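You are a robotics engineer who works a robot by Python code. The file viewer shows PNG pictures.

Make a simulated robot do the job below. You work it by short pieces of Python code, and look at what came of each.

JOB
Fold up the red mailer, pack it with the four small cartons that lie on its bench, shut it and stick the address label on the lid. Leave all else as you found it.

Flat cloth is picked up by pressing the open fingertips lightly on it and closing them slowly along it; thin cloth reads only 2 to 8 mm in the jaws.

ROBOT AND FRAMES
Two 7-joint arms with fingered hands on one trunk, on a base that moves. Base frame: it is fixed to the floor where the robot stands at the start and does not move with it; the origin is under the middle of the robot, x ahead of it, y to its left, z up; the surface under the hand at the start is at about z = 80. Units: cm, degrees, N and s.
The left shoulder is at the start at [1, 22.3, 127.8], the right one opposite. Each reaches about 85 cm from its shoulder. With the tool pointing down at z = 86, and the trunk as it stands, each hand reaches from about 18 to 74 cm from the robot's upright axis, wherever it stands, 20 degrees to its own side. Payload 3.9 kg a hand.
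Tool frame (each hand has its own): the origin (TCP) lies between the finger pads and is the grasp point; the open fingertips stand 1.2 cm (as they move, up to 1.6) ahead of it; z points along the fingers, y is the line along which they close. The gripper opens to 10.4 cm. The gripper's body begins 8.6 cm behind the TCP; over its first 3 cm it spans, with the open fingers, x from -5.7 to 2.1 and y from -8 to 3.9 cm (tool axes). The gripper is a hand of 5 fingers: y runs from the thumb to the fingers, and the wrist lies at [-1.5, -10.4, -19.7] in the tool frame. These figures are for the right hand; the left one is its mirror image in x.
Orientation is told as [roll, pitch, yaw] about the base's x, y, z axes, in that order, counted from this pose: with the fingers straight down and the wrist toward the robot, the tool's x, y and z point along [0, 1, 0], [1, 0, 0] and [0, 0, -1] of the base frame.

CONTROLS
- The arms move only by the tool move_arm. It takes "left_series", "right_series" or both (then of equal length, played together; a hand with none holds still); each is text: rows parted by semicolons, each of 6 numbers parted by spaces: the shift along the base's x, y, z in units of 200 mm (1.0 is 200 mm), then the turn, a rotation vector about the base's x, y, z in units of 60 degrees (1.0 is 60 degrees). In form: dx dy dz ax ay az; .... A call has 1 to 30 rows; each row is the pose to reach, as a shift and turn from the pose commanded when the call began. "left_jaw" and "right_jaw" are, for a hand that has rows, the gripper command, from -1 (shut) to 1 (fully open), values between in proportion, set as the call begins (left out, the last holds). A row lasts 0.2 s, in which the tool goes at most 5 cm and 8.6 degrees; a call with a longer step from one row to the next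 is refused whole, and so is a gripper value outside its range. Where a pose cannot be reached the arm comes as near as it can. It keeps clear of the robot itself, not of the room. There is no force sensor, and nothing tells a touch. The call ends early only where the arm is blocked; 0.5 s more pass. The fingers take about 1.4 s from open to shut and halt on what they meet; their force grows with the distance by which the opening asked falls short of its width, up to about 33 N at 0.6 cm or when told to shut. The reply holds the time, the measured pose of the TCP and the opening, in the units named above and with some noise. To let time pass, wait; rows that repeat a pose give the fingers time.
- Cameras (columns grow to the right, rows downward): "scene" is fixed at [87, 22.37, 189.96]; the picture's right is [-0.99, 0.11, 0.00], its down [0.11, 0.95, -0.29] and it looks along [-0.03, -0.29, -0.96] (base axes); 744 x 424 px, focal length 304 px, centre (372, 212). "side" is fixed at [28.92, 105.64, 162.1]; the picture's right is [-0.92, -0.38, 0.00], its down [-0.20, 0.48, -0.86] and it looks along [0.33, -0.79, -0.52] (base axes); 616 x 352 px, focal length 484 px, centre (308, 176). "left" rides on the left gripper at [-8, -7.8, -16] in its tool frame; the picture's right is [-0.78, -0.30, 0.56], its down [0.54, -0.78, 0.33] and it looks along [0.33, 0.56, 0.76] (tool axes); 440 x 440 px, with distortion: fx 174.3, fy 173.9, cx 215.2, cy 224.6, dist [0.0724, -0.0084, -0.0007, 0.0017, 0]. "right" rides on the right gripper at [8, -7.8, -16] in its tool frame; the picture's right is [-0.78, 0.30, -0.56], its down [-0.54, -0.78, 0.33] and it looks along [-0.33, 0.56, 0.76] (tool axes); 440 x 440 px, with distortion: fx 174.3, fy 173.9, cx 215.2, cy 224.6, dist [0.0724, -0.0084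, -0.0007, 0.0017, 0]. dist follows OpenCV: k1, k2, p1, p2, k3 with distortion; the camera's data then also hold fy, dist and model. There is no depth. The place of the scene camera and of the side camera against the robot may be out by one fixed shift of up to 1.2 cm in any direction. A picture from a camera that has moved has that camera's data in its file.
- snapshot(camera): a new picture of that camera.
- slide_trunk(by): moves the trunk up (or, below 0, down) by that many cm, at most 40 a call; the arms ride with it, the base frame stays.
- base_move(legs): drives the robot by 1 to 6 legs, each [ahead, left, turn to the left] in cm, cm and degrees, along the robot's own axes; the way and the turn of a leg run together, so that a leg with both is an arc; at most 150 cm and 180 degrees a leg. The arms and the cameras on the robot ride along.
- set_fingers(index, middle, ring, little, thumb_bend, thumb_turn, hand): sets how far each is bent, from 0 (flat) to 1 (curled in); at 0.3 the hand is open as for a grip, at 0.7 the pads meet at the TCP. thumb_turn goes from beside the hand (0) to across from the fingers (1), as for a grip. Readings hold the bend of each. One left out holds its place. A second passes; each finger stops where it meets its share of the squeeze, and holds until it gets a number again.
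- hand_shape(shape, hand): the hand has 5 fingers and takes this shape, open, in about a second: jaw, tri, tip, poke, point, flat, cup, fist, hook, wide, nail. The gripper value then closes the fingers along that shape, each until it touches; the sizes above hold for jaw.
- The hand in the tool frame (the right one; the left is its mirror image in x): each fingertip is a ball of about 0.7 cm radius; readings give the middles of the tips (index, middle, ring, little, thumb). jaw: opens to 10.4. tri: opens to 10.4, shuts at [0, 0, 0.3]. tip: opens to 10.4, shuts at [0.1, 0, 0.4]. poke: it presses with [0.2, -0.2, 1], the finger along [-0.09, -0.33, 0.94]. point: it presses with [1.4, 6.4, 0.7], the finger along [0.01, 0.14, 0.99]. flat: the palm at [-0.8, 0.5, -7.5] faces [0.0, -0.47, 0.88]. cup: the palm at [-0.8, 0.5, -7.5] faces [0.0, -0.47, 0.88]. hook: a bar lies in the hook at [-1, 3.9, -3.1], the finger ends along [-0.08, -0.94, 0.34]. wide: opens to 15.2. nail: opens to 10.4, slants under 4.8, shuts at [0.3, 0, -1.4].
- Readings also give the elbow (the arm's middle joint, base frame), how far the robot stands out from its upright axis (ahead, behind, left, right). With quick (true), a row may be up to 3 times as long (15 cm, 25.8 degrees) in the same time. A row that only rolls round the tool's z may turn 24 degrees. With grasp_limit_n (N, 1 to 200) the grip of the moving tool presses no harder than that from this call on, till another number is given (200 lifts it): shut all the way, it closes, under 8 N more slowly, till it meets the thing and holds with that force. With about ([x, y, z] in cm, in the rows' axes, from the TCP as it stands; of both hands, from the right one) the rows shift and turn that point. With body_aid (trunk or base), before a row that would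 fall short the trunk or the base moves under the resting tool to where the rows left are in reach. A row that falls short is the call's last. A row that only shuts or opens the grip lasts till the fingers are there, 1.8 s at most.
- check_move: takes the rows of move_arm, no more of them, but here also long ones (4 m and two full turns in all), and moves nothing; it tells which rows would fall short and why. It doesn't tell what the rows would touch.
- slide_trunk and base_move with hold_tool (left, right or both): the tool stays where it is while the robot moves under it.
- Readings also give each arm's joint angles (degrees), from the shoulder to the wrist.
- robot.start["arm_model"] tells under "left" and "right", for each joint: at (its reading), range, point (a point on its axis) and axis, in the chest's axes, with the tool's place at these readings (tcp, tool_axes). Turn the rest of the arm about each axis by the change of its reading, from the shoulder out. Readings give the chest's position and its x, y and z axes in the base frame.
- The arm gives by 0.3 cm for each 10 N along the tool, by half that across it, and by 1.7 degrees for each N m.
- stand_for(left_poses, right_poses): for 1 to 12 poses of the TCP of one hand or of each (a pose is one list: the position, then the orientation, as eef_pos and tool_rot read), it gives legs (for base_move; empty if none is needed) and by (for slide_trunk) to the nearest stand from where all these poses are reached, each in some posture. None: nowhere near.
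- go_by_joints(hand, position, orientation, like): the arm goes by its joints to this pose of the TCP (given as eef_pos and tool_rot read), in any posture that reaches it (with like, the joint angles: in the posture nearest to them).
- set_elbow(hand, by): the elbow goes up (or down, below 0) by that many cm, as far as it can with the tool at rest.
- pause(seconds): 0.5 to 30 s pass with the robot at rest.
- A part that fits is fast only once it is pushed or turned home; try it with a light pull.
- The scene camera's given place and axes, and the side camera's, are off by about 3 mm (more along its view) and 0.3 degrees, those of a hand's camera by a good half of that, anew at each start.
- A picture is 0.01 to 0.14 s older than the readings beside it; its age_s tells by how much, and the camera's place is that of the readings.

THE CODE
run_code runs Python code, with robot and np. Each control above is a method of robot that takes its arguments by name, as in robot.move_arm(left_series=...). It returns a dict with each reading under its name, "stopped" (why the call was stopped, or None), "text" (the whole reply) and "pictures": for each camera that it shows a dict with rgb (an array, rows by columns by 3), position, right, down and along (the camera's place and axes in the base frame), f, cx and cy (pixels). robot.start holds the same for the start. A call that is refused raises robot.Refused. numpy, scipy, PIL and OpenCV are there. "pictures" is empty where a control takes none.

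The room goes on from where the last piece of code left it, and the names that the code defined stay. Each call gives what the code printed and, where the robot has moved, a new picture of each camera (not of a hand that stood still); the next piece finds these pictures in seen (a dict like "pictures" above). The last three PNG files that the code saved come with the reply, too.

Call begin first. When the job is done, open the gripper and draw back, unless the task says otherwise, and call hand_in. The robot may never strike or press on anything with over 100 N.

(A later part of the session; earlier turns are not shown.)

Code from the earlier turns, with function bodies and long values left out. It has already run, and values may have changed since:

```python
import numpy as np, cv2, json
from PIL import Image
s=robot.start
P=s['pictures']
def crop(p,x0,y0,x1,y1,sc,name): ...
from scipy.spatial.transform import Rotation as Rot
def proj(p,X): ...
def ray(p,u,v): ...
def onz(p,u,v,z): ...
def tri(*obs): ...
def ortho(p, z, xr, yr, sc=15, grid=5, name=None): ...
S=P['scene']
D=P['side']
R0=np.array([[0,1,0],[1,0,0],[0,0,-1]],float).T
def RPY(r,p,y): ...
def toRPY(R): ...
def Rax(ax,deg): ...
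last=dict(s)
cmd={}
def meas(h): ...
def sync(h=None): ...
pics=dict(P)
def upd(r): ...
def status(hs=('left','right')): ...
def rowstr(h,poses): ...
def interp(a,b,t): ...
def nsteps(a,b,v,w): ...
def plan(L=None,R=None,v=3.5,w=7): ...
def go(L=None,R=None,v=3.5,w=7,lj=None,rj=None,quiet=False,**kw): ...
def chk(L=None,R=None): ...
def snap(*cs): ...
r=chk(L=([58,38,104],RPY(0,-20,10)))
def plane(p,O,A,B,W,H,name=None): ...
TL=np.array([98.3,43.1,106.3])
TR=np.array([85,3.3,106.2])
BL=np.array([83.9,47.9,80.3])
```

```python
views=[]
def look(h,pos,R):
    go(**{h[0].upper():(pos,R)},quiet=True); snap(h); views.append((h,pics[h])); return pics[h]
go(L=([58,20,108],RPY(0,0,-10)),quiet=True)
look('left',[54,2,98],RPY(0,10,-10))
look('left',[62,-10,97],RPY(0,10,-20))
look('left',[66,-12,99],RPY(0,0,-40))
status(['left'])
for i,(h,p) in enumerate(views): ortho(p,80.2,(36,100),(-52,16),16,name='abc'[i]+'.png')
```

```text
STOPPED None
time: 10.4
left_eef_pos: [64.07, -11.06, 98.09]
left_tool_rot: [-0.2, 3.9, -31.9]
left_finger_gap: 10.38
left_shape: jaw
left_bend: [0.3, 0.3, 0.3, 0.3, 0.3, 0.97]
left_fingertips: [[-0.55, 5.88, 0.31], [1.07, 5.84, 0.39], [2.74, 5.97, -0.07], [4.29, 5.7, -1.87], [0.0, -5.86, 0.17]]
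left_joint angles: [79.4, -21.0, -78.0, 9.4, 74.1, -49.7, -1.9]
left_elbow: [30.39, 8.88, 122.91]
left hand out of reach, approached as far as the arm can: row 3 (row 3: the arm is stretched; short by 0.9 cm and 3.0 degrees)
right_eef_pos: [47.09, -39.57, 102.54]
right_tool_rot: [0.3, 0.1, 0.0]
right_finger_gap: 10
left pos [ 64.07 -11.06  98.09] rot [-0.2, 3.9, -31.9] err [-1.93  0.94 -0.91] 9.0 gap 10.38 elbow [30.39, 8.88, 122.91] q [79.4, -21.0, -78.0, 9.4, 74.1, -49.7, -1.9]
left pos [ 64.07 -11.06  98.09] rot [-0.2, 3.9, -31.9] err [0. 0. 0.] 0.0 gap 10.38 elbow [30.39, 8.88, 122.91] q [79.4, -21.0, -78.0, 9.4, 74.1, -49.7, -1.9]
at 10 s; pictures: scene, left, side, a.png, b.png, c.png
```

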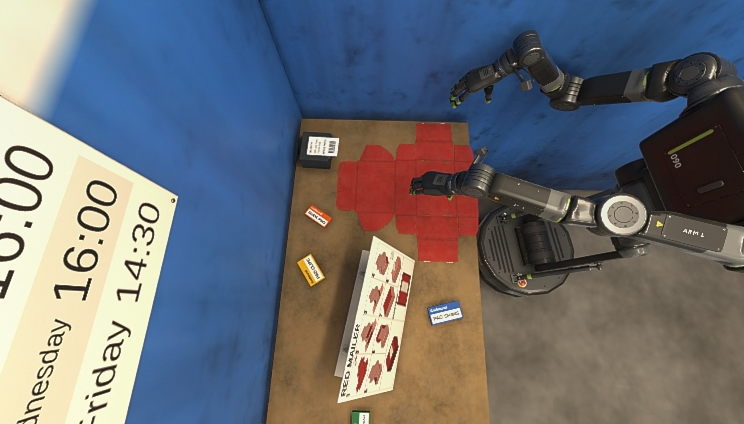

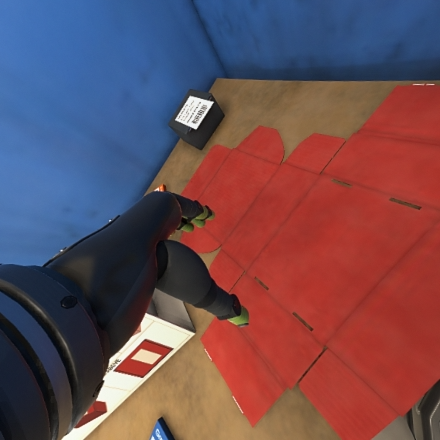

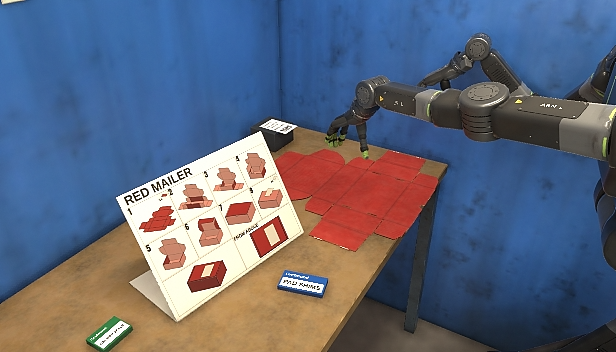

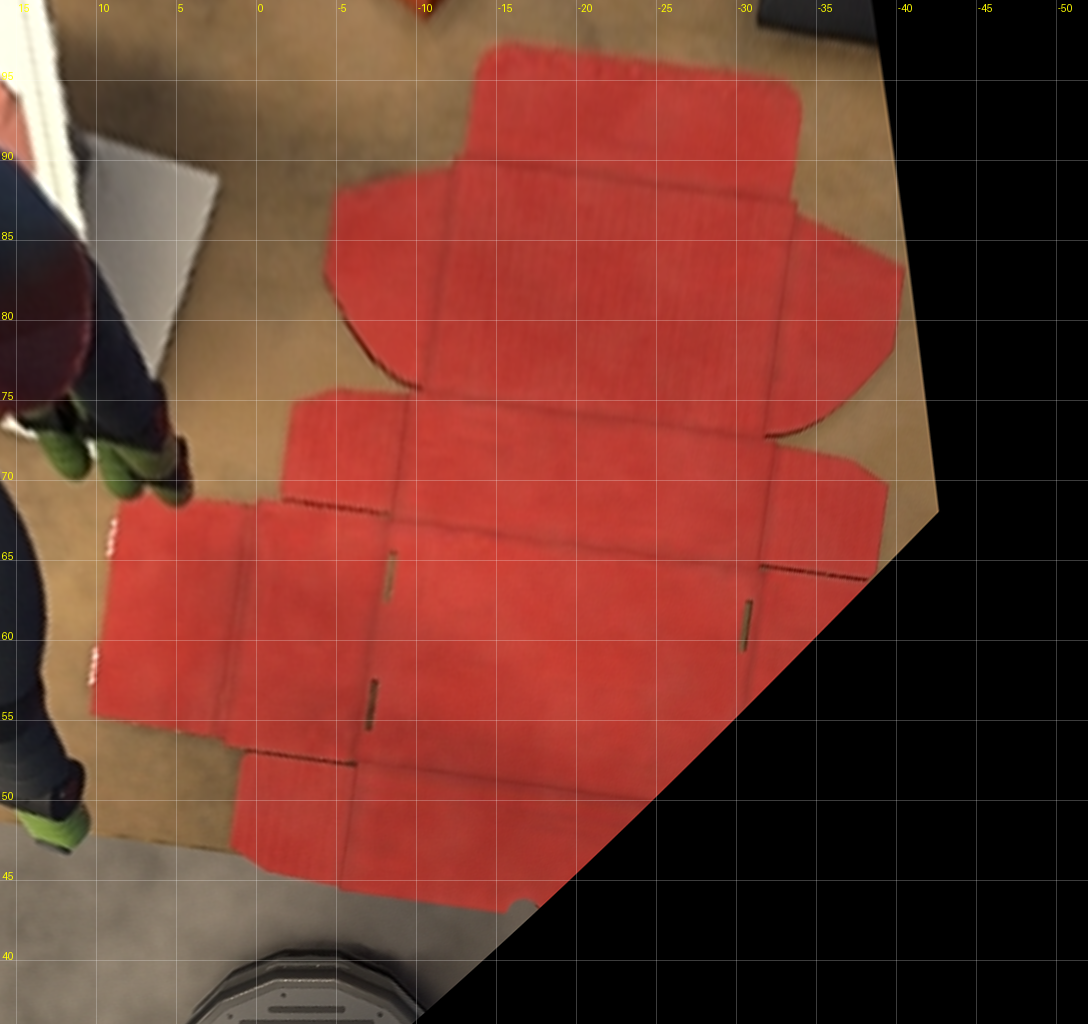

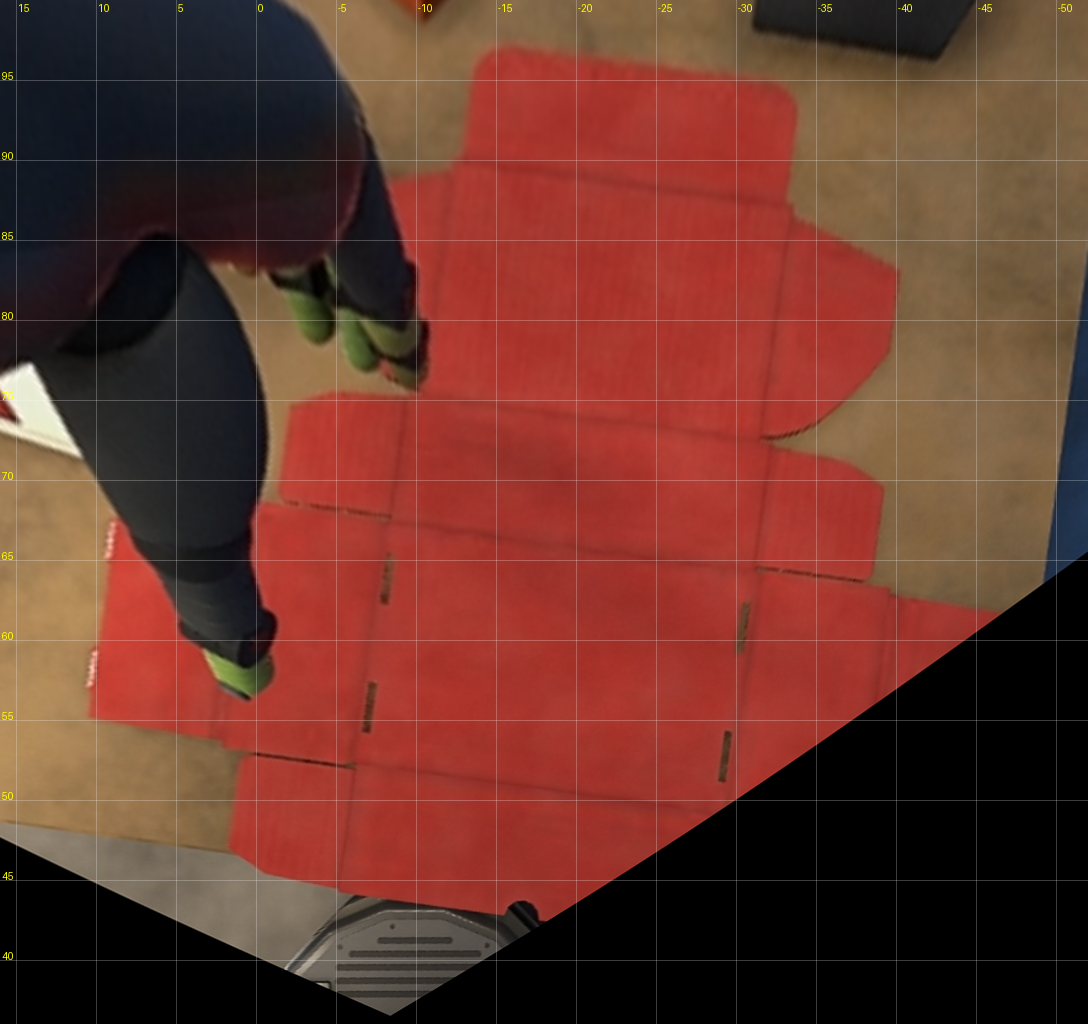

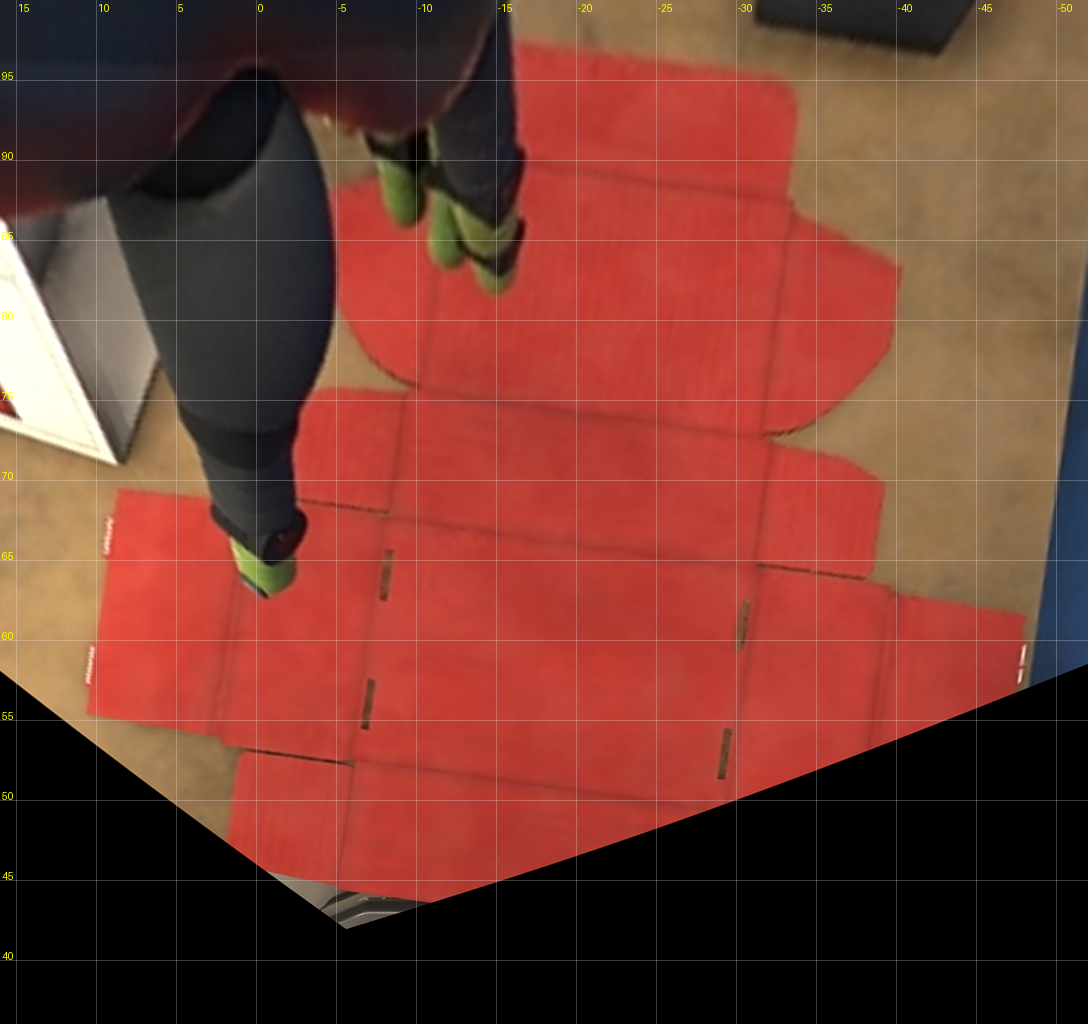

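```python
BX={'o':np.array([58.35,-18.7,80.0]),'yaw':-7.8}
def Rz(a): return Rax([0,0,1],a)
def W(*x):
    x=np.array(x[0] if len(x)==1 else x,float); return BX['o']+x@Rz(BX['yaw']).T
def toB(X): return (np.array(X,float)-BX['o'])@Rz(BX['yaw'])
def WR(r,p,y): return Rz(BX['yaw'])@RPY(r,p,y)
def orthoB(p,z,xr,yr,sc=15,grid=5,name=None):
    q=dict(p); Q=Rz(BX['yaw']); q['position']=toB(p['position'])
    for k in('right','down','along'): q[k]=p[k]@Q
    return ortho(q,z,xr,yr,sc,grid,name)
orthoB(views[0][1],0.2,(-18,42),(-20,32),20,2,'a.png')
orthoB(views[2][1],0.2,(-18,42),(-36,16),20,2,'b.png')
orthoB(pics['side'],-80,(-130,30),(-70,30),6,10,'c.png')
```

```text
at 10 s; pictures: a.png, b.png, c.png
```

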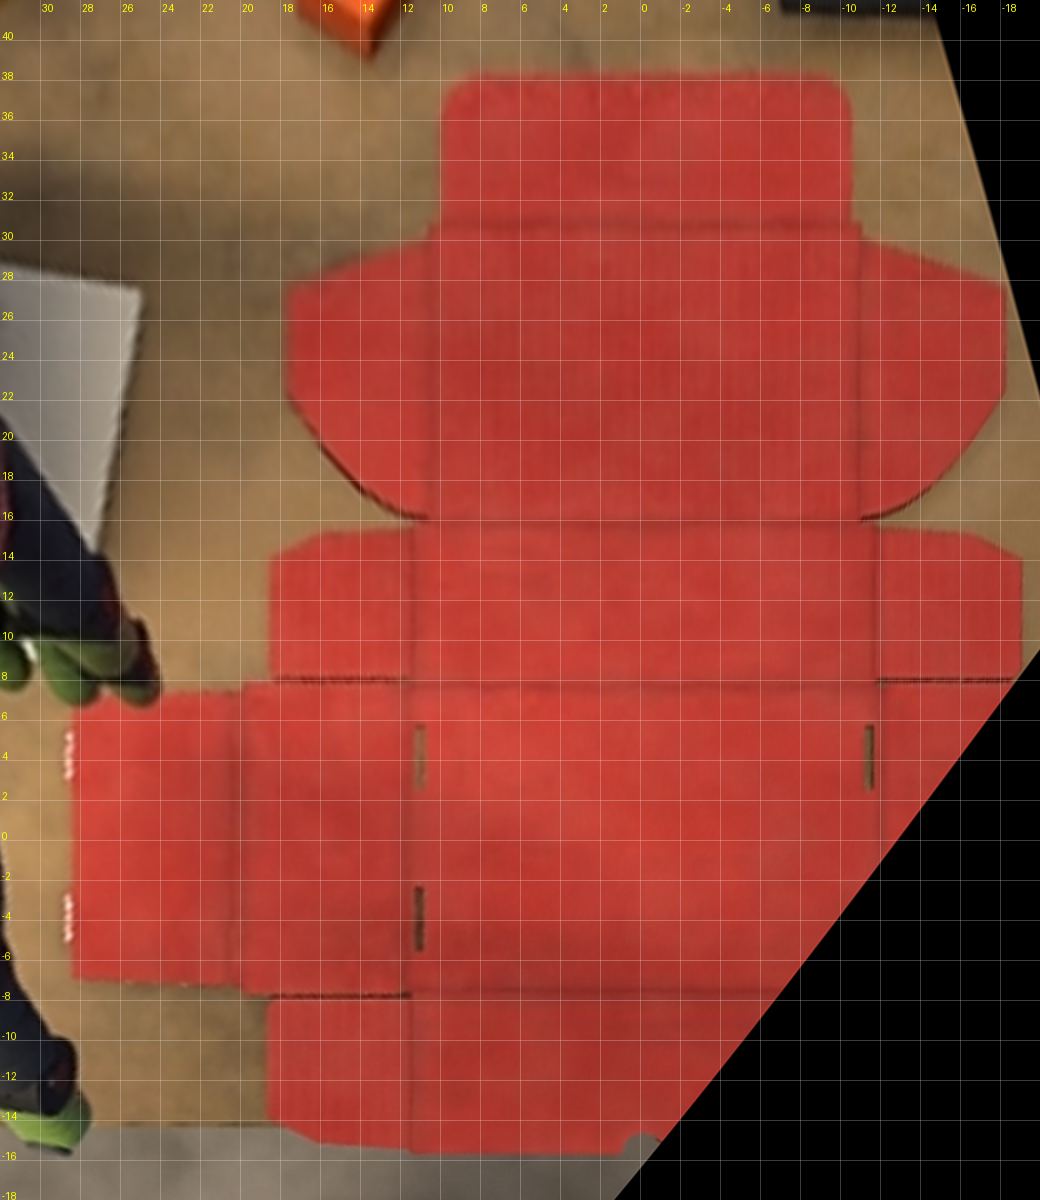

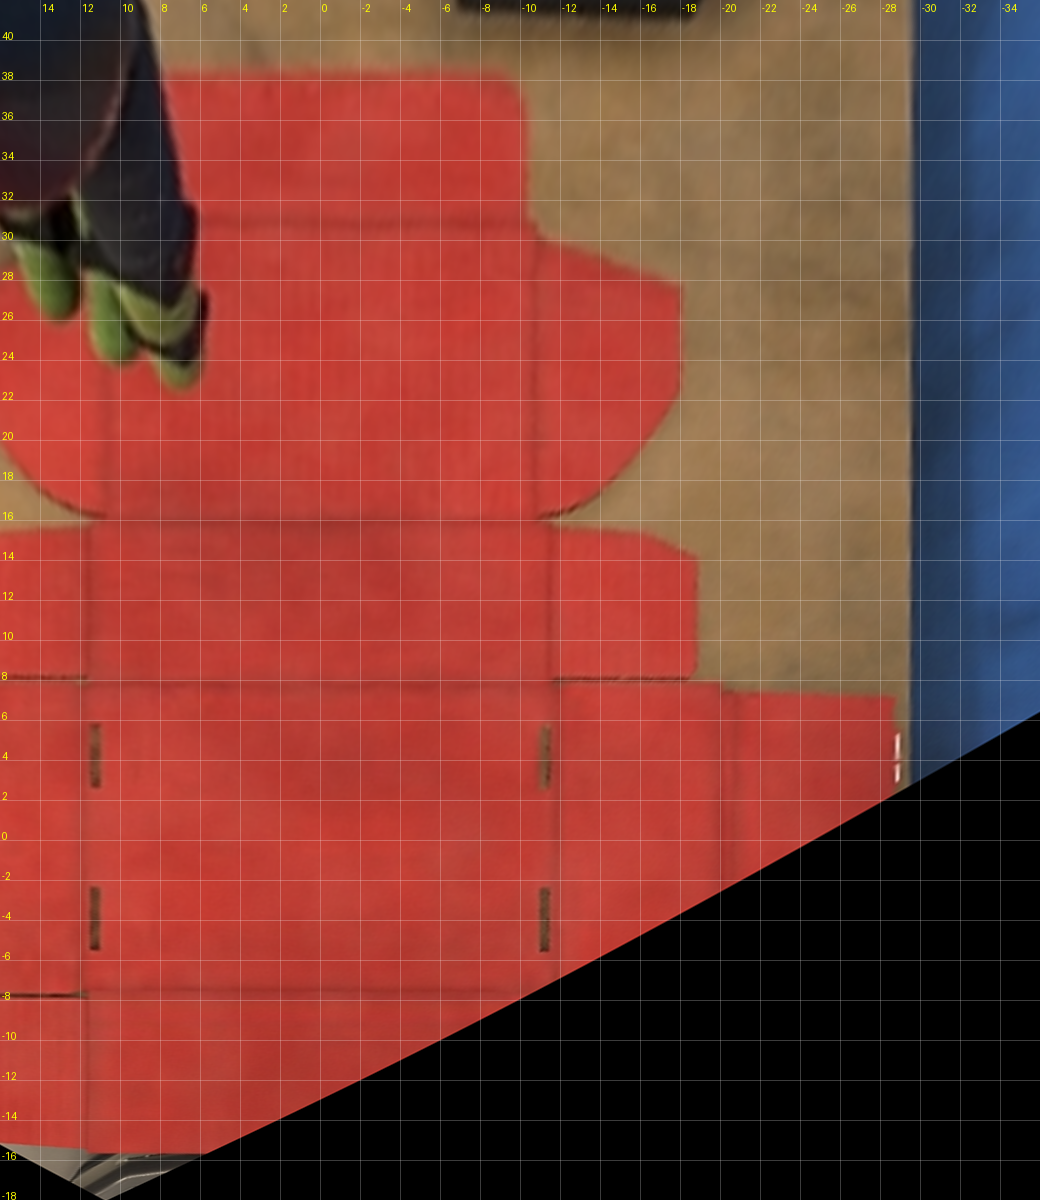

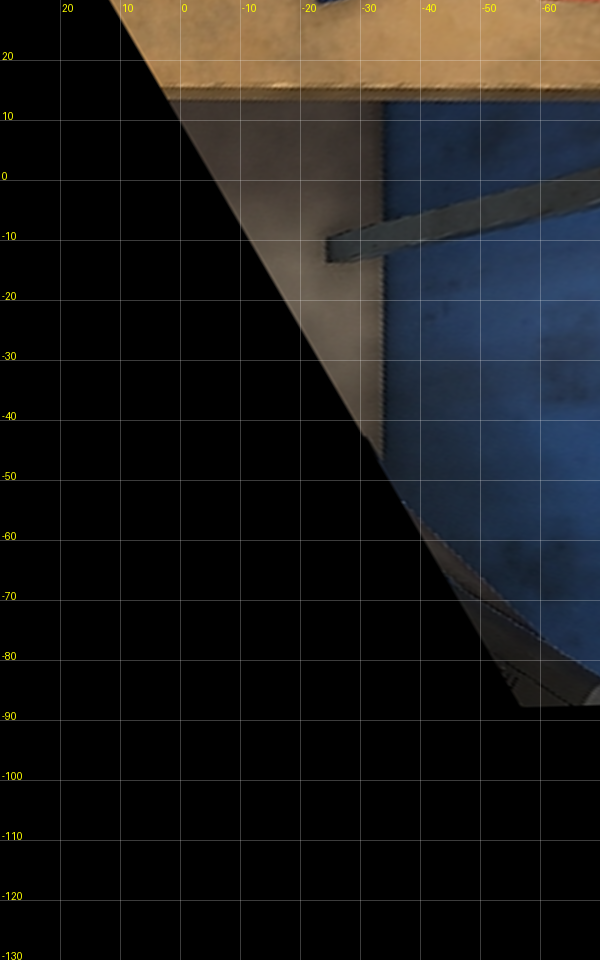

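```python
go(L=([50,38,112],RPY(0,0,0)),R=([44,-24,106],RPY(0,0,0)))
def fing(h,**k):
    r=upd(robot.set_fingers(hand=h,**k)); return np.array(r[h+'_fingertips'])
def shape(h,sh):
    r=upd(robot.hand_shape(shape=sh,hand=h)); return np.array(r[h+'_fingertips'])
ims=[]
def grab(c,box,sc=3):
    snap(c); x0,y0,x1,y1=box
    return Image.fromarray(pics[c]['rgb'][y0:y1,x0:x1]).resize((int((x1-x0)*sc),int((y1-y0)*sc)),Image.BICUBIC)
def sheet(ims,n,name):
    w=max(i.size[0] for i in ims);h=max(i.size[1] for i in ims)
    o=Image.new('RGB',(w*n,h*((len(ims)+n-1)//n)))
    for k,i in enumerate(ims): o.paste(i,((k%n)*w,(k//n)*h))
    o.save(name)
snap('side'); c=proj(pics['side'],[46,38,121]).astype(int); print(c)
box=(c[0]-85,max(0,c[1]-70),c[0]+85,c[1]+70)
FT={}
for b in [0,0.15,0.3,0.5,0.7,0.85,1.0]:
    t=fing('left',index=b,middle=b,ring=b,little=b,thumb_bend=0,thumb_turn=0); FT[b]=t
    print(b,last['left_bend'],t.tolist()); ims.append(grab('side',box,2.4))
for sh in ['poke','point','nail','hook','tip']:
    t=shape('left',sh); print(sh,last['left_bend'],t.tolist()); ims.append(grab('side',box,2.4))
sheet(ims,4,'a.png')
```

```text
left pos [ 50.13  37.94 112.03] rot [0.0, 0.1, -0.1] err [ 0.13 -0.06  0.03] 0.1 gap 10.38 elbow [12.85, 53.02, 127.71] q [88.0, 72.5, -80.8, 102.9, 71.4, -65.5, 33.5]
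right pos [ 43.83 -23.87 105.99] rot [-0.5, 0.0, 0.0] err [-0.17  0.13 -0.01] 0.5 gap 10.35 elbow [17.04, -33.4, 101.53] q [27.6, 19.6, -6.0, 125.0, 19.2, -112.0, 16.7]
[368 173]
0 [0.17, 0.05, 0.0, 0.09, 0.03, 0.64] [[-0.97, 7.52, -0.44], [1.04, 10.08, -1.5], [3.27, 9.8, -2.34], [5.09, 7.08, -3.03], [-5.18, -7.81, -1.95]]
0.15 [0.15, 0.15, 0.15, 0.16, 0.03, 0.22] [[-0.89, 7.88, -0.88], [1.12, 8.53, -0.28], [2.97, 8.09, -0.91], [4.81, 6.78, -2.64], [-9.79, -5.88, -6.48]]
0.3 [0.31, 0.3, 0.3, 0.3, 0.0, 0.06] [[-0.58, 5.72, 0.27], [1.05, 5.89, 0.45], [2.8, 5.97, 0.04], [4.4, 5.69, -1.89], [-10.63, -4.61, -9.01]]
0.5 [0.35, 0.5, 0.5, 0.49, 0.0, 0.06] [[-0.72, 4.93, 0.57], [1.18, 3.26, 0.37], [2.85, 3.39, 0.03], [4.21, 3.6, -1.19], [-10.63, -4.61, -9.01]]
0.7 [0.68, 0.7, 0.7, 0.68, 0.0, 0.06] [[-0.63, 0.83, 0.39], [1.13, 0.67, 0.47], [2.64, 0.85, 0.02], [4.14, 1.09, -1.18], [-10.63, -4.61, -9.01]]
0.85 [0.78, 0.82, 0.82, 0.79, 0.0, 0.04] [[-0.38, -1.0, -0.97], [0.95, -1.3, -2.16], [2.42, -1.48, -2.49], [4.02, -1.14, -2.51], [-10.73, -4.76, -8.97]]
1.0 [0.88, 0.96, 0.95, 0.91, 0.0, 0.04] [[-0.39, -1.8, -3.37], [0.99, -1.4, -5.02], [2.37, -1.74, -5.45], [3.26, -2.02, -4.93], [-10.73, -4.76, -8.97]]
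poke [0.69, 0.9, 0.92, 0.93, 1.0, 0.92] [[-0.26, 0.37, 0.4], [0.91, -0.38, -4.15], [2.51, -0.78, -5.11], [3.84, -0.89, -5.72], [-1.14, 0.04, -3.84]]
point [0.28, 0.98, 0.96, 0.96, 1.0, 0.6] [[-1.33, 6.41, -0.12], [0.99, -0.76, -5.52], [2.45, -1.09, -5.61], [3.63, -1.11, -6.11], [-1.77, 3.18, -2.62]]
nail [0.3, 0.94, 0.96, 0.97, 0.33, 0.97] [[-0.04, 5.8, 0.26], [0.87, -0.39, -4.87], [2.49, -0.88, -5.66], [3.59, -0.96, -6.29], [-0.24, -5.28, 0.41]]
hook [0.59, 0.51, 0.53, 0.62, 0.75, 0.16] [[-0.92, 3.31, -1.53], [1.1, 3.76, -1.02], [2.95, 3.58, -1.24], [4.71, 2.4, -2.79], [-4.9, 4.92, -4.27]]
tip [0.32, 0.9, 0.92, 0.93, 0.33, 0.93] [[-0.05, 5.84, 0.26], [0.87, -0.18, -4.33], [2.56, -0.53, -5.0], [3.81, -0.69, -5.71], [-0.75, -5.33, 0.46]]
at 30 s; pictures: scene, right, left, side, a.png
```

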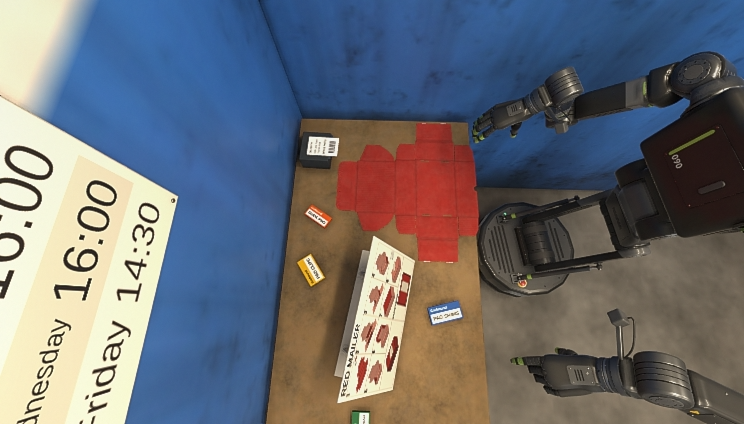

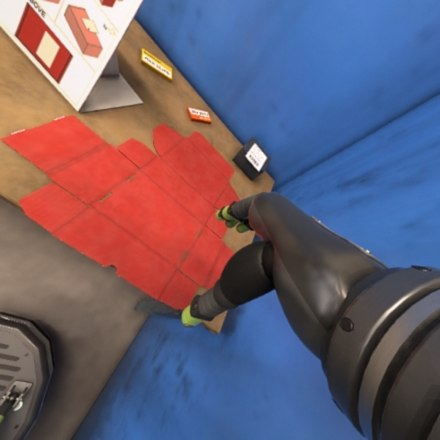

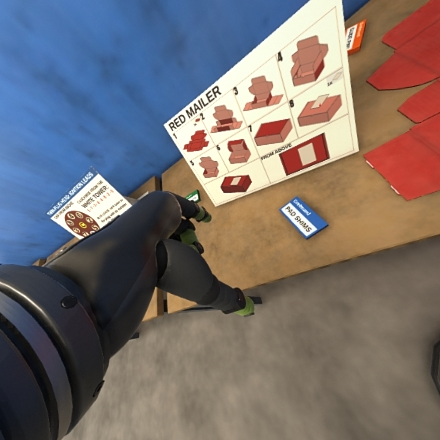

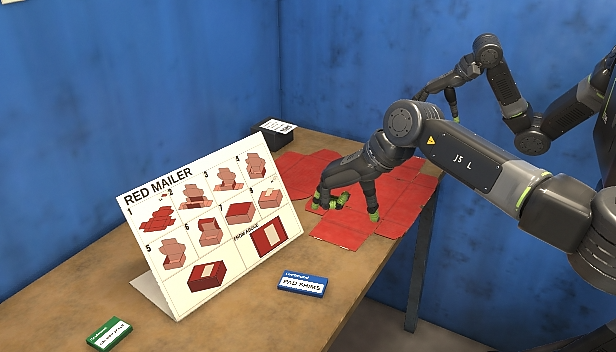

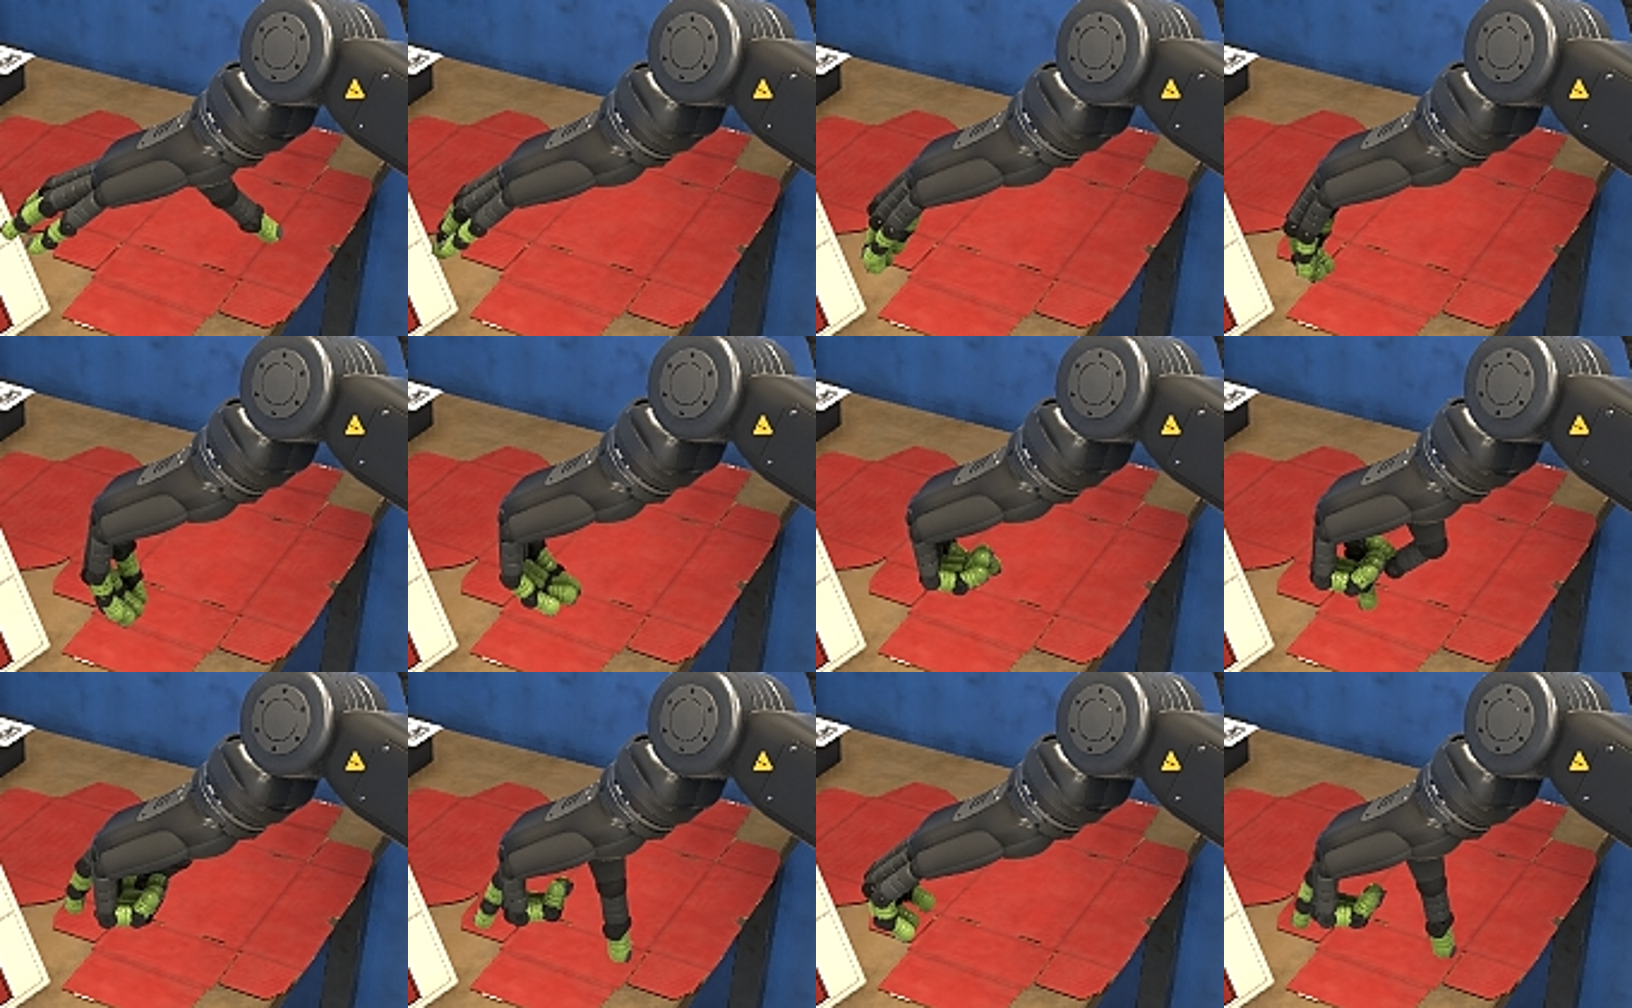

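```python
TB={'o':BX['o'].copy(),'yaw':BX['yaw']}
def T(*x):
    x=np.array(x[0] if len(x)==1 else x,float); return TB['o']+x@Rz(TB['yaw']).T
def toT(X): return (np.array(X,float)-TB['o'])@Rz(TB['yaw'])
def TR_(r,p,y): return Rz(TB['yaw'])@RPY(r,p,y)
def stand(tx,ty,hd,**kw):
    x,y,h=last['robot x, y, heading']; tgt=T(tx,ty,0); d=Rz(-h)@(tgt-[x,y,80]); dh=hd+TB['yaw']-h
    legs=[]
    if np.linalg.norm(d)>0.5: legs.append([float(d[0]),float(d[1]),0.])
    if abs(dh)>0.5: legs.append([0.,0.,float(dh)])
    r=upd(robot.base_move(legs=legs,**kw)); sync(); x,y,h=last['robot x, y, heading']
    print('stop',r['stopped'],'robot at T',toT([x,y,80])[:2],h-TB['yaw'],'out',last['stands out'])
def status(hs=('left','right')):
    for h in hs:
        p,R=meas(h); e=p-cmd[h][0]; a=np.degrees(np.linalg.norm(Rot.from_matrix(R@cmd[h][1].T).as_rotvec()))
        print(h,'T',toT(p),'rot',toRPY(Rz(-TB['yaw'])@R).round(1),'err',e@Rz(TB['yaw']),'%.1f'%a,'gap',last[h+'_finger_gap'],'elbowT',toT(last[h+'_elbow']).round(0),'q',np.round(last[h+'_joint angles']).astype(int).tolist())
def tipsW(h):
    p,R=meas(h); return p+np.array(last[h+'_fingertips'])@R.T
stand(-52,17,-8); status()
for h in ['left','right']:
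    t=shape(h,'flat'); print(h,last[h+'_bend'],t.tolist())
    upd(robot.pause(seconds=1)); print(last[h+'_bend'],last[h+'_fingertips'])
```

```text
stop None robot at T [-51.93  17.03] -7.6000000000000005 out [56.9, 29.8, 59.8, 39.6]
left T [ 2.87 48.06 31.91] rot [-0.2  0.1 -7.8] err [0. 0. 0.] 0.0 gap 9.83 elbowT [-32.  68.  48.] q [88, 72, -81, 103, 72, -66, 33]
right T [-11.69 -12.37  25.92] rot [-0.5  0.2 -7.9] err [0. 0. 0.] 0.0 gap 10.39 elbowT [-40. -18.  22.] q [27, 20, -6, 125, 19, -112, 17]
left [0.02, 0.04, 0.04, 0.13, 0.32, 0.11] [[-1.04, 9.32, -2.01], [1.17, 9.96, -1.3], [3.28, 9.33, -1.89], [5.56, 6.82, -2.89], [-4.64, 5.31, -4.62]]
[0.01, 0.0, 0.0, 0.0, 0.32, 0.0] [[-1.11, 9.37, -2.06], [1.1, 10.67, -2.0], [3.33, 9.73, -2.34], [5.42, 7.58, -3.63], [-4.23, 5.59, -4.77]]
right [0.04, 0.03, 0.03, 0.05, 0.34, 0.23] [[1.23, 9.06, -1.71], [-1.06, 10.29, -1.59], [-3.25, 9.39, -1.9], [-5.35, 7.14, -3.22], [4.61, 5.24, -4.46]]
[0.02, 0.0, 0.0, 0.0, 0.7, 0.0] [[1.13, 9.25, -2.02], [-1.12, 10.56, -1.87], [-3.3, 9.81, -2.38], [-5.44, 7.57, -3.52], [4.1, 5.69, -4.65]]
at 36 s; pictures: scene, right, left, side
```

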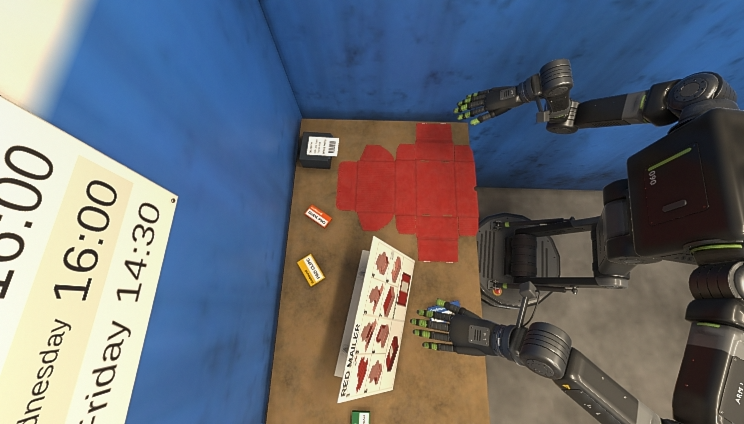

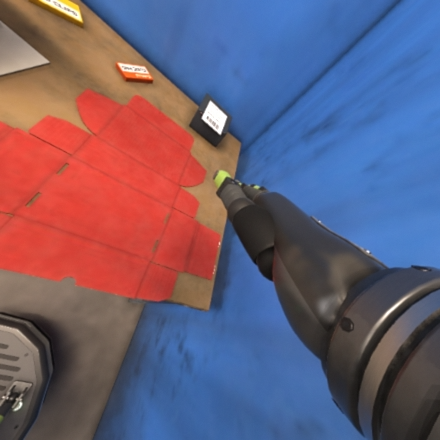

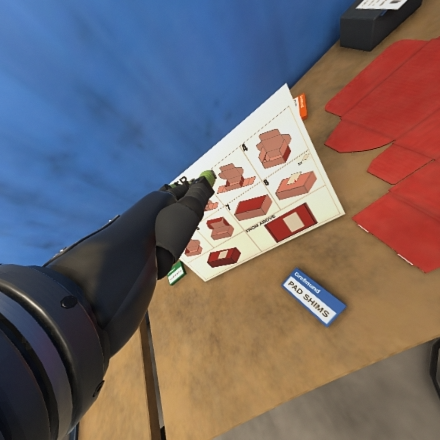

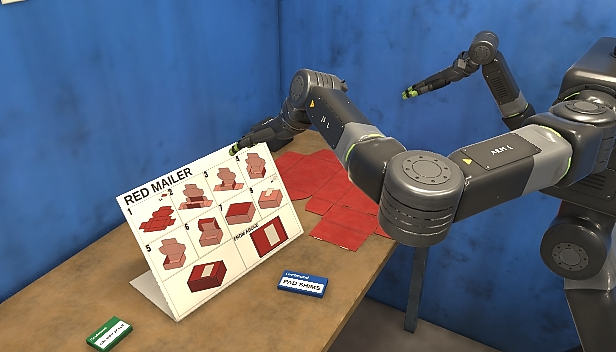

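```python
shape('left','jaw')
go(R=(T(-24,-12,22),TR_(0,-15,0)),L=(T(-2,20,22),TR_(0,0,-20)))
go(L=(T(0,3,4),TR_(0,0,-25)))
def avgmeas(h,n=4):
    ps=[];ts=[]
    for i in range(n):
        upd(robot.snapshot(camera='side')); ps.append(last[h+'_eef_pos']); ts.append(tipsW(h))
    return np.mean(ps,0),np.mean(ts,0)
for z in [2.2,1.8,1.5,1.3,1.1,0.9]:
    go(L=(T(0,3,z),TR_(0,0,-25)),v=1,quiet=True)
    p,t=avgmeas('left'); print(z,toT(p),toT(t)[:,2],last['left_bend'],last['left_finger_gap'])
```

```text
STOPPED None
time: 39.5
left_eef_pos: [62.05, 10.48, 105.42]
left_tool_rot: [0.1, 0.1, -23.9]
left_finger_gap: 9.74
left_shape: jaw
left_bend: [0.3, 0.3, 0.3, 0.3, 0.35, 0.97]
left_fingertips: [[-0.77, 5.9, 0.25], [1.13, 5.92, 0.42], [2.75, 5.85, 0.04], [4.32, 5.86, -1.94], [-0.18, -5.82, 0.17]]
left_joint angles: [81.4, 52.4, -84.5, 112.2, 54.3, -68.6, 56.9]
left_elbow: [43.17, 44.77, 124.82]
right_eef_pos: [37.48, -28.21, 103.5]
right_tool_rot: [0.1, -9.5, -10.5]
right_finger_gap: 0.0
right_shape: flat
right_bend: [0.01, 0.0, 0.0, 0.0, 0.71, 0.0]
right_fingertips: [[1.05, 9.38, -2.13], [-1.12, 10.56, -1.
left T [-0.29 29.41 25.42] rot [  0.1   0.1 -16.1] err [1.71 9.41 3.42] 3.9 gap 9.74 elbowT [-24.  61.  45.] q [81, 52, -84, 112, 54, -69, 57]
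right T [-19.39 -12.25  23.5 ] rot [ 0.1 -9.5 -2.7] err [ 4.61 -0.25  1.5 ] 6.1 gap 0.0 elbowT [-52. -18.  18.] q [4, 22, 5, 144, 24, -98, 12]
left T [-0.04  2.89  4.11] rot [  0.2   0.1 -24.8] err [-0.04 -0.11  0.11] 0.3 gap 9.74 elbowT [-19.  35.  33.] q [64, 4, -95, 65, 33, -52, 65]
2.2 [-0.12  2.89  2.33] [2.01 1.9  2.31 4.27 2.17] [0.3, 0.3, 0.3, 0.3, 0.35, 0.97] 9.74
1.8 [-0.09  2.72  1.93] [1.61 1.5  1.91 3.87 1.77] [0.3, 0.3, 0.3, 0.3, 0.35, 0.97] 9.74
1.5 [-0.03  2.84  1.61] [1.29 1.18 1.59 3.55 1.45] [0.3, 0.3, 0.3, 0.3, 0.35, 0.97] 9.74
1.3 [-0.08  2.82  1.47] [1.16 1.05 1.46 3.43 1.3 ] [0.3, 0.3, 0.3, 0.3, 0.35, 0.97] 9.74
1.1 [-0.04  2.78  1.42] [1.14 1.03 1.44 3.41 1.22] [0.3, 0.3, 0.3, 0.3, 0.35, 0.97] 9.74
0.9 [-0.08  2.74  1.26] [1.03 0.98 1.33 3.3  1.01] [0.3, 0.31, 0.3, 0.3, 0.35, 0.97] 9.69
at 47 s; pictures: scene, right, left, side
```

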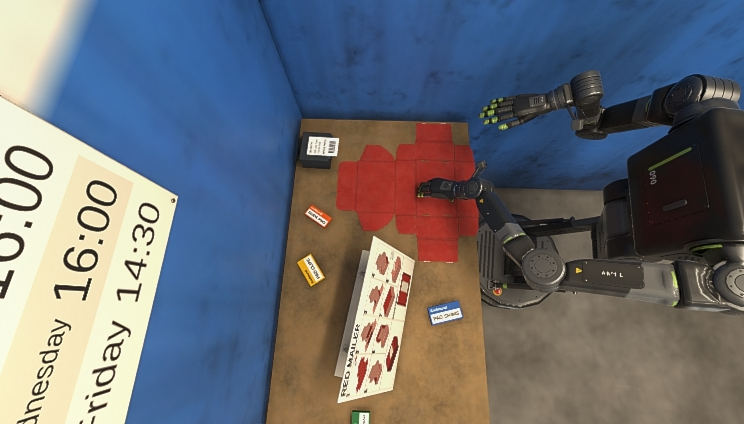

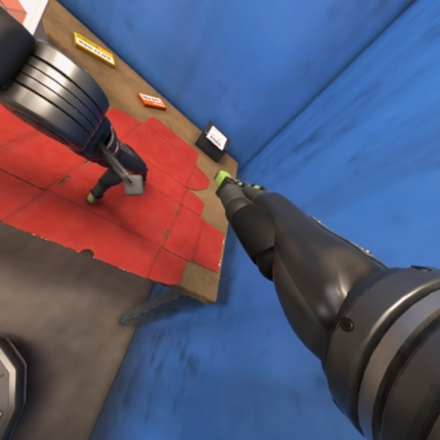

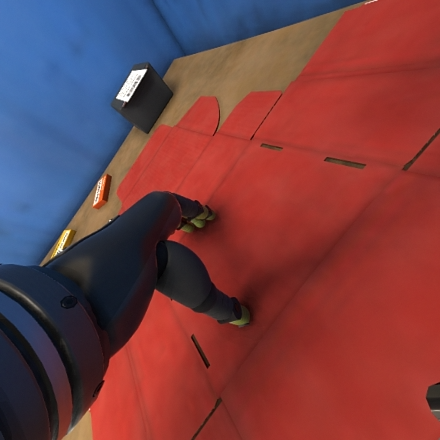

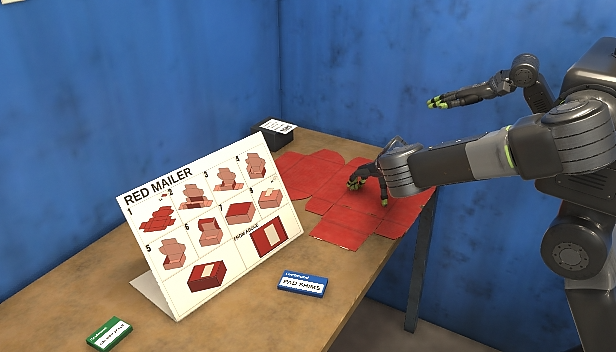

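```python
class Halt(Exception): pass
def go(L=None,R=None,v=3.5,w=7,lj=None,rj=None,quiet=False,check=True,tol=1.5,**kw):
    rows=plan(L,R,v,w); N=len(next(iter(rows.values())))
    if check:
        idx=sorted(set(np.linspace(0,N-1,min(N,30)).round().astype(int)))
        r=robot.check_move(**{h+'_series':rowstr(h,[rows[h][i] for i in idx]) for h in rows})
        if 'every row is in reach' not in r['text']:
            print(N,'rows;',r['text']); raise Halt('not in reach')
    for i in range(0,N,30):
        a={h+'_series':rowstr(h,rows[h][i:i+30]) for h in rows}
        if i==0:
            if lj is not None:a['left_jaw']=lj
            if rj is not None:a['right_jaw']=rj
        r=upd(robot.move_arm(**a,**kw))
        for h in rows: cmd[h]=rows[h][i:i+30][-1]
        bad=r['stopped'] or 'out of reach' in r['text'] or any(np.linalg.norm(meas(h)[0]-cmd[h][0])>tol for h in rows)
        if bad:
            print('STOPPED',r['stopped']); print([l for l in r['text'].split('\n') if not l.startswith(('left_','right_','chest','stands','trunk'))]); status(rows.keys())
            for h in rows: sync(h)
            raise Halt('stopped')
    if not quiet: status(rows.keys())
    return True
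def orthoT(p,z,xr,yr,sc=15,grid=5,name=None):
    q=dict(p); Q=Rz(TB['yaw']); q['position']=toT(p['position'])
    for k in('right','down','along'): q[k]=p[k]@Q
    return ortho(q,z,xr,yr,sc,grid,name)
go(L=(T(-4,3,0.9),TR_(0,0,-25)),v=0.7)
snap('left','right','scene')
orthoT(pics['right'],0.2,(-24,42),(-34,32),14,2,'a.png')
```

```text
left T [-3.82  2.75  1.21] rot [  0.3  -0.9 -24.8] err [ 0.18 -0.25  0.31] 1.0 gap 9.77 elbowT [-20.  36.  31.] q [59, 5, -97, 70, 25, -55, 72]
at 50 s; pictures: scene, left, side, a.png
```

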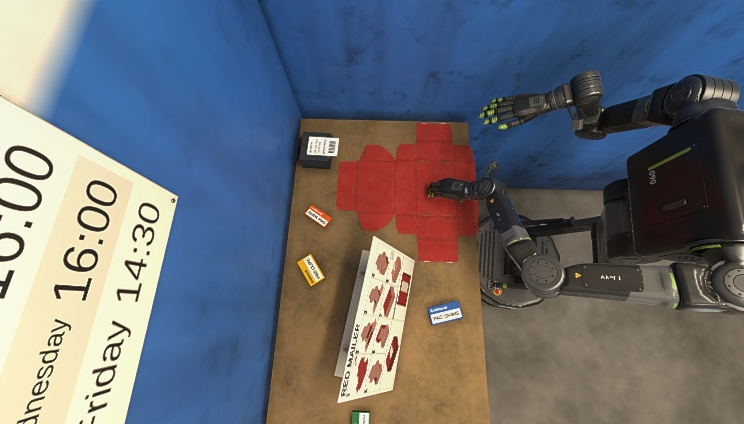

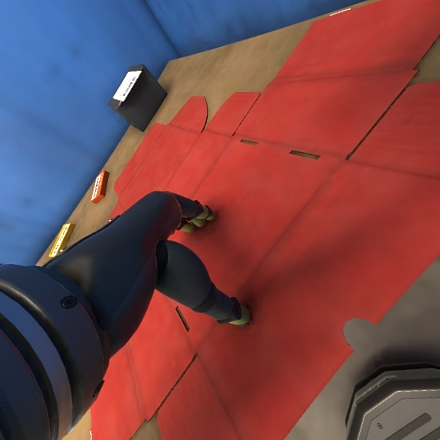

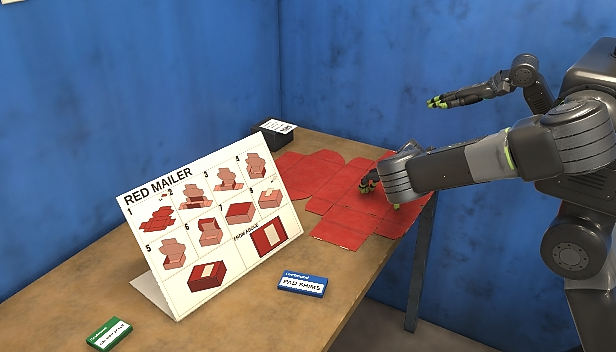

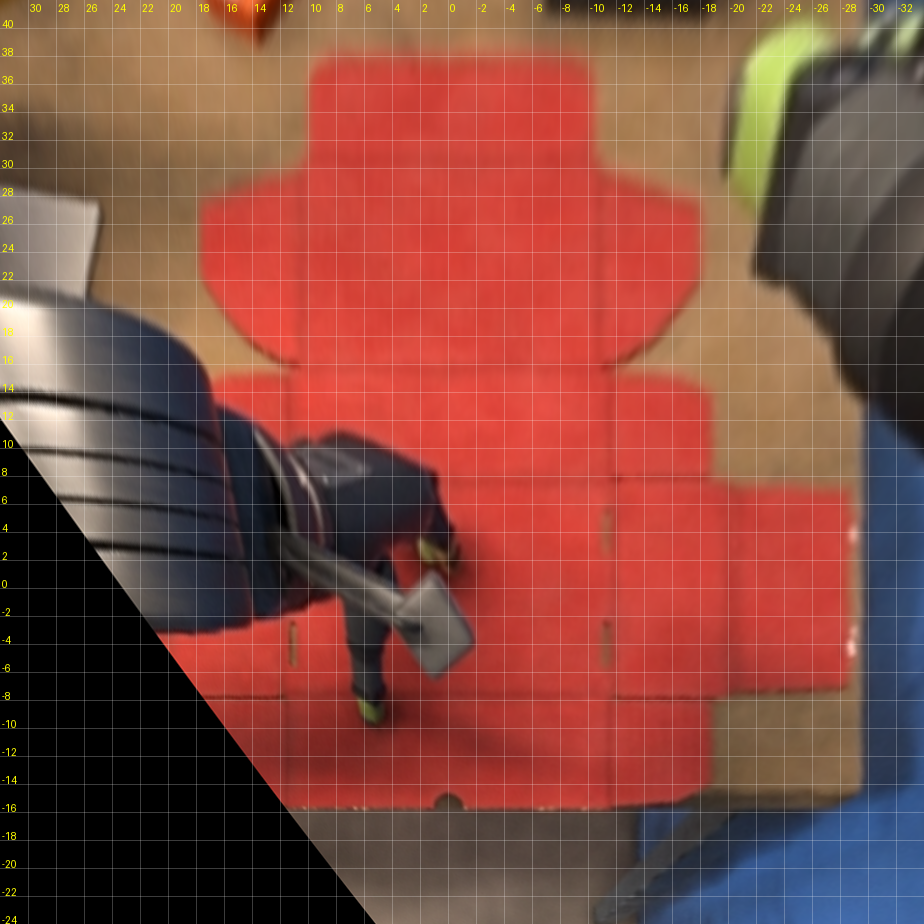

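```python
def PT(tip,X,R): return (np.array(X,float)-R@np.array(tip,float),R)
MR=np.array([-1.12,10.56,-1.87]); ML=MR*[-1,1,1]
go(L=[(T(-4,3,5),TR_(0,0,-25)),(T(6,26,14),TR_(0,0,-20))])
Rf=TR_(0,-30,0)
go(R=[PT(MR,T(-9,-8,12),TR_(0,-20,0)),PT(MR,T(-19,-4,6),Rf),PT(MR,T(-19,-4,-1.5),Rf)])
go(R=PT(MR,T(-15.6,-4,-1.5),Rf),v=1.5)
print(toT(tipsW('right')))
```

```text
left T [ 5.87 25.82 14.09] rot [ -0.3  -0.4 -19.9] err [-0.13 -0.18  0.09] 0.5 gap 9.71 elbowT [-20.  55.  40.] q [74, 40, -92, 90, 48, -51, 53]
right T [-27.16  -2.93  -8.5 ] rot [  0.3 -30.   -0.4] err [ 0.05 -0.05 -0.1 ] 0.4 gap 0.0 elbowT [-71.  -4.  20.] q [-35, 2, -5, 96, -12, 7, 11]
right T [-23.81  -2.88  -8.42] rot [  0.3 -29.9  -0.4] err [ 0.    0.   -0.02] 0.4 gap 0.0 elbowT [-69.  -4.  18.] q [-30, 2, -6, 94, -12, 3, 11]
[[-16.78  -1.79  -1.97]
 [-15.59  -4.07  -1.54]
 [-16.51  -6.24  -1.48]
 [-19.08  -8.39  -1.39]
 [-21.2    0.99  -1.63]]
at 59 s; pictures: scene, right, left, side
```

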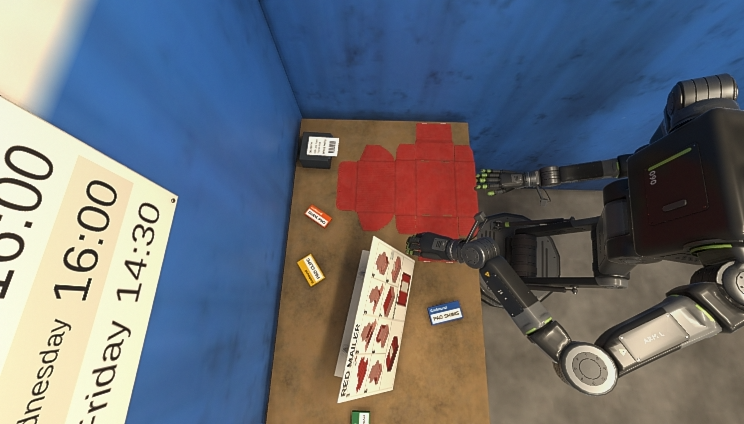

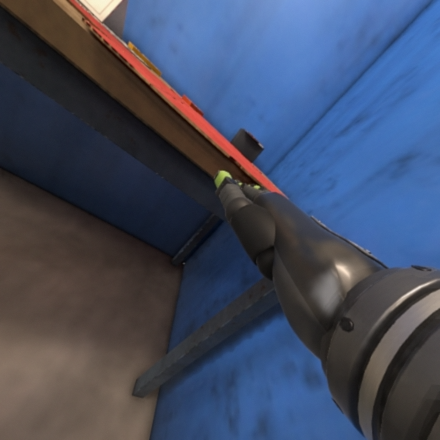

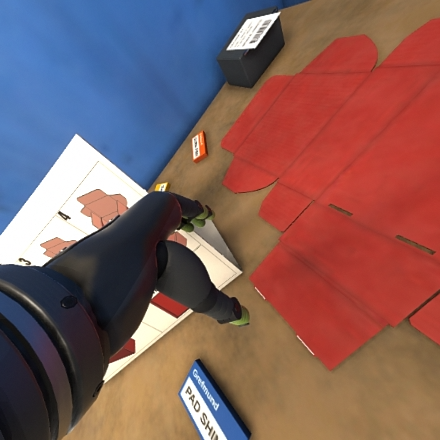

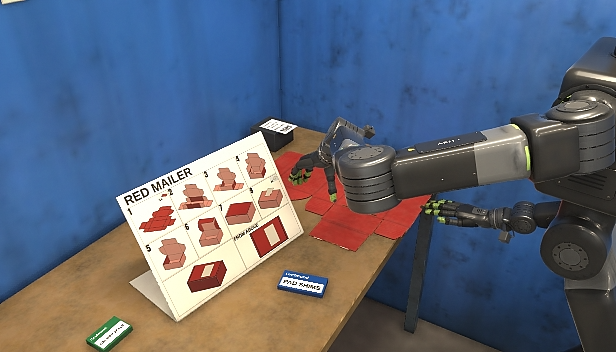

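```python
go(L=(T(-6,32,14),TR_(0,-15,-50)))
go(R=[PT(MR,T(-15.25,-4,-1.3),Rf),PT(MR,T(-15.25,-4,0.6),Rf),PT(MR,T(-14.6,-4,1.2),Rf),PT(MR,T(-13.2,-4,1.6),Rf),PT(MR,T(-12,-4,4),Rf)],v=0.8)
snap('left','right','side')
sheet([grab('side',(270,110,480,270),3.5),grab('left',(180,0,440,440),1.6)],2,'a.png')
```

```text
left T [-6.1  31.98 14.05] rot [  0.  -15.  -49.8] err [-0.1  -0.02  0.05] 0.2 gap 9.71 elbowT [-31.  67.  43.] q [70, 68, -100, 113, 47, -16, 27]
right T [-20.19  -2.89  -2.88] rot [  0.4 -29.7  -0.4] err [ 0.03 -0.01  0.02] 0.5 gap 0.0 elbowT [-68.  -5.  18.] q [-28, 4, -9, 104, -11, -9, 12]
at 67 s; pictures: scene, right, left, side, a.png
```

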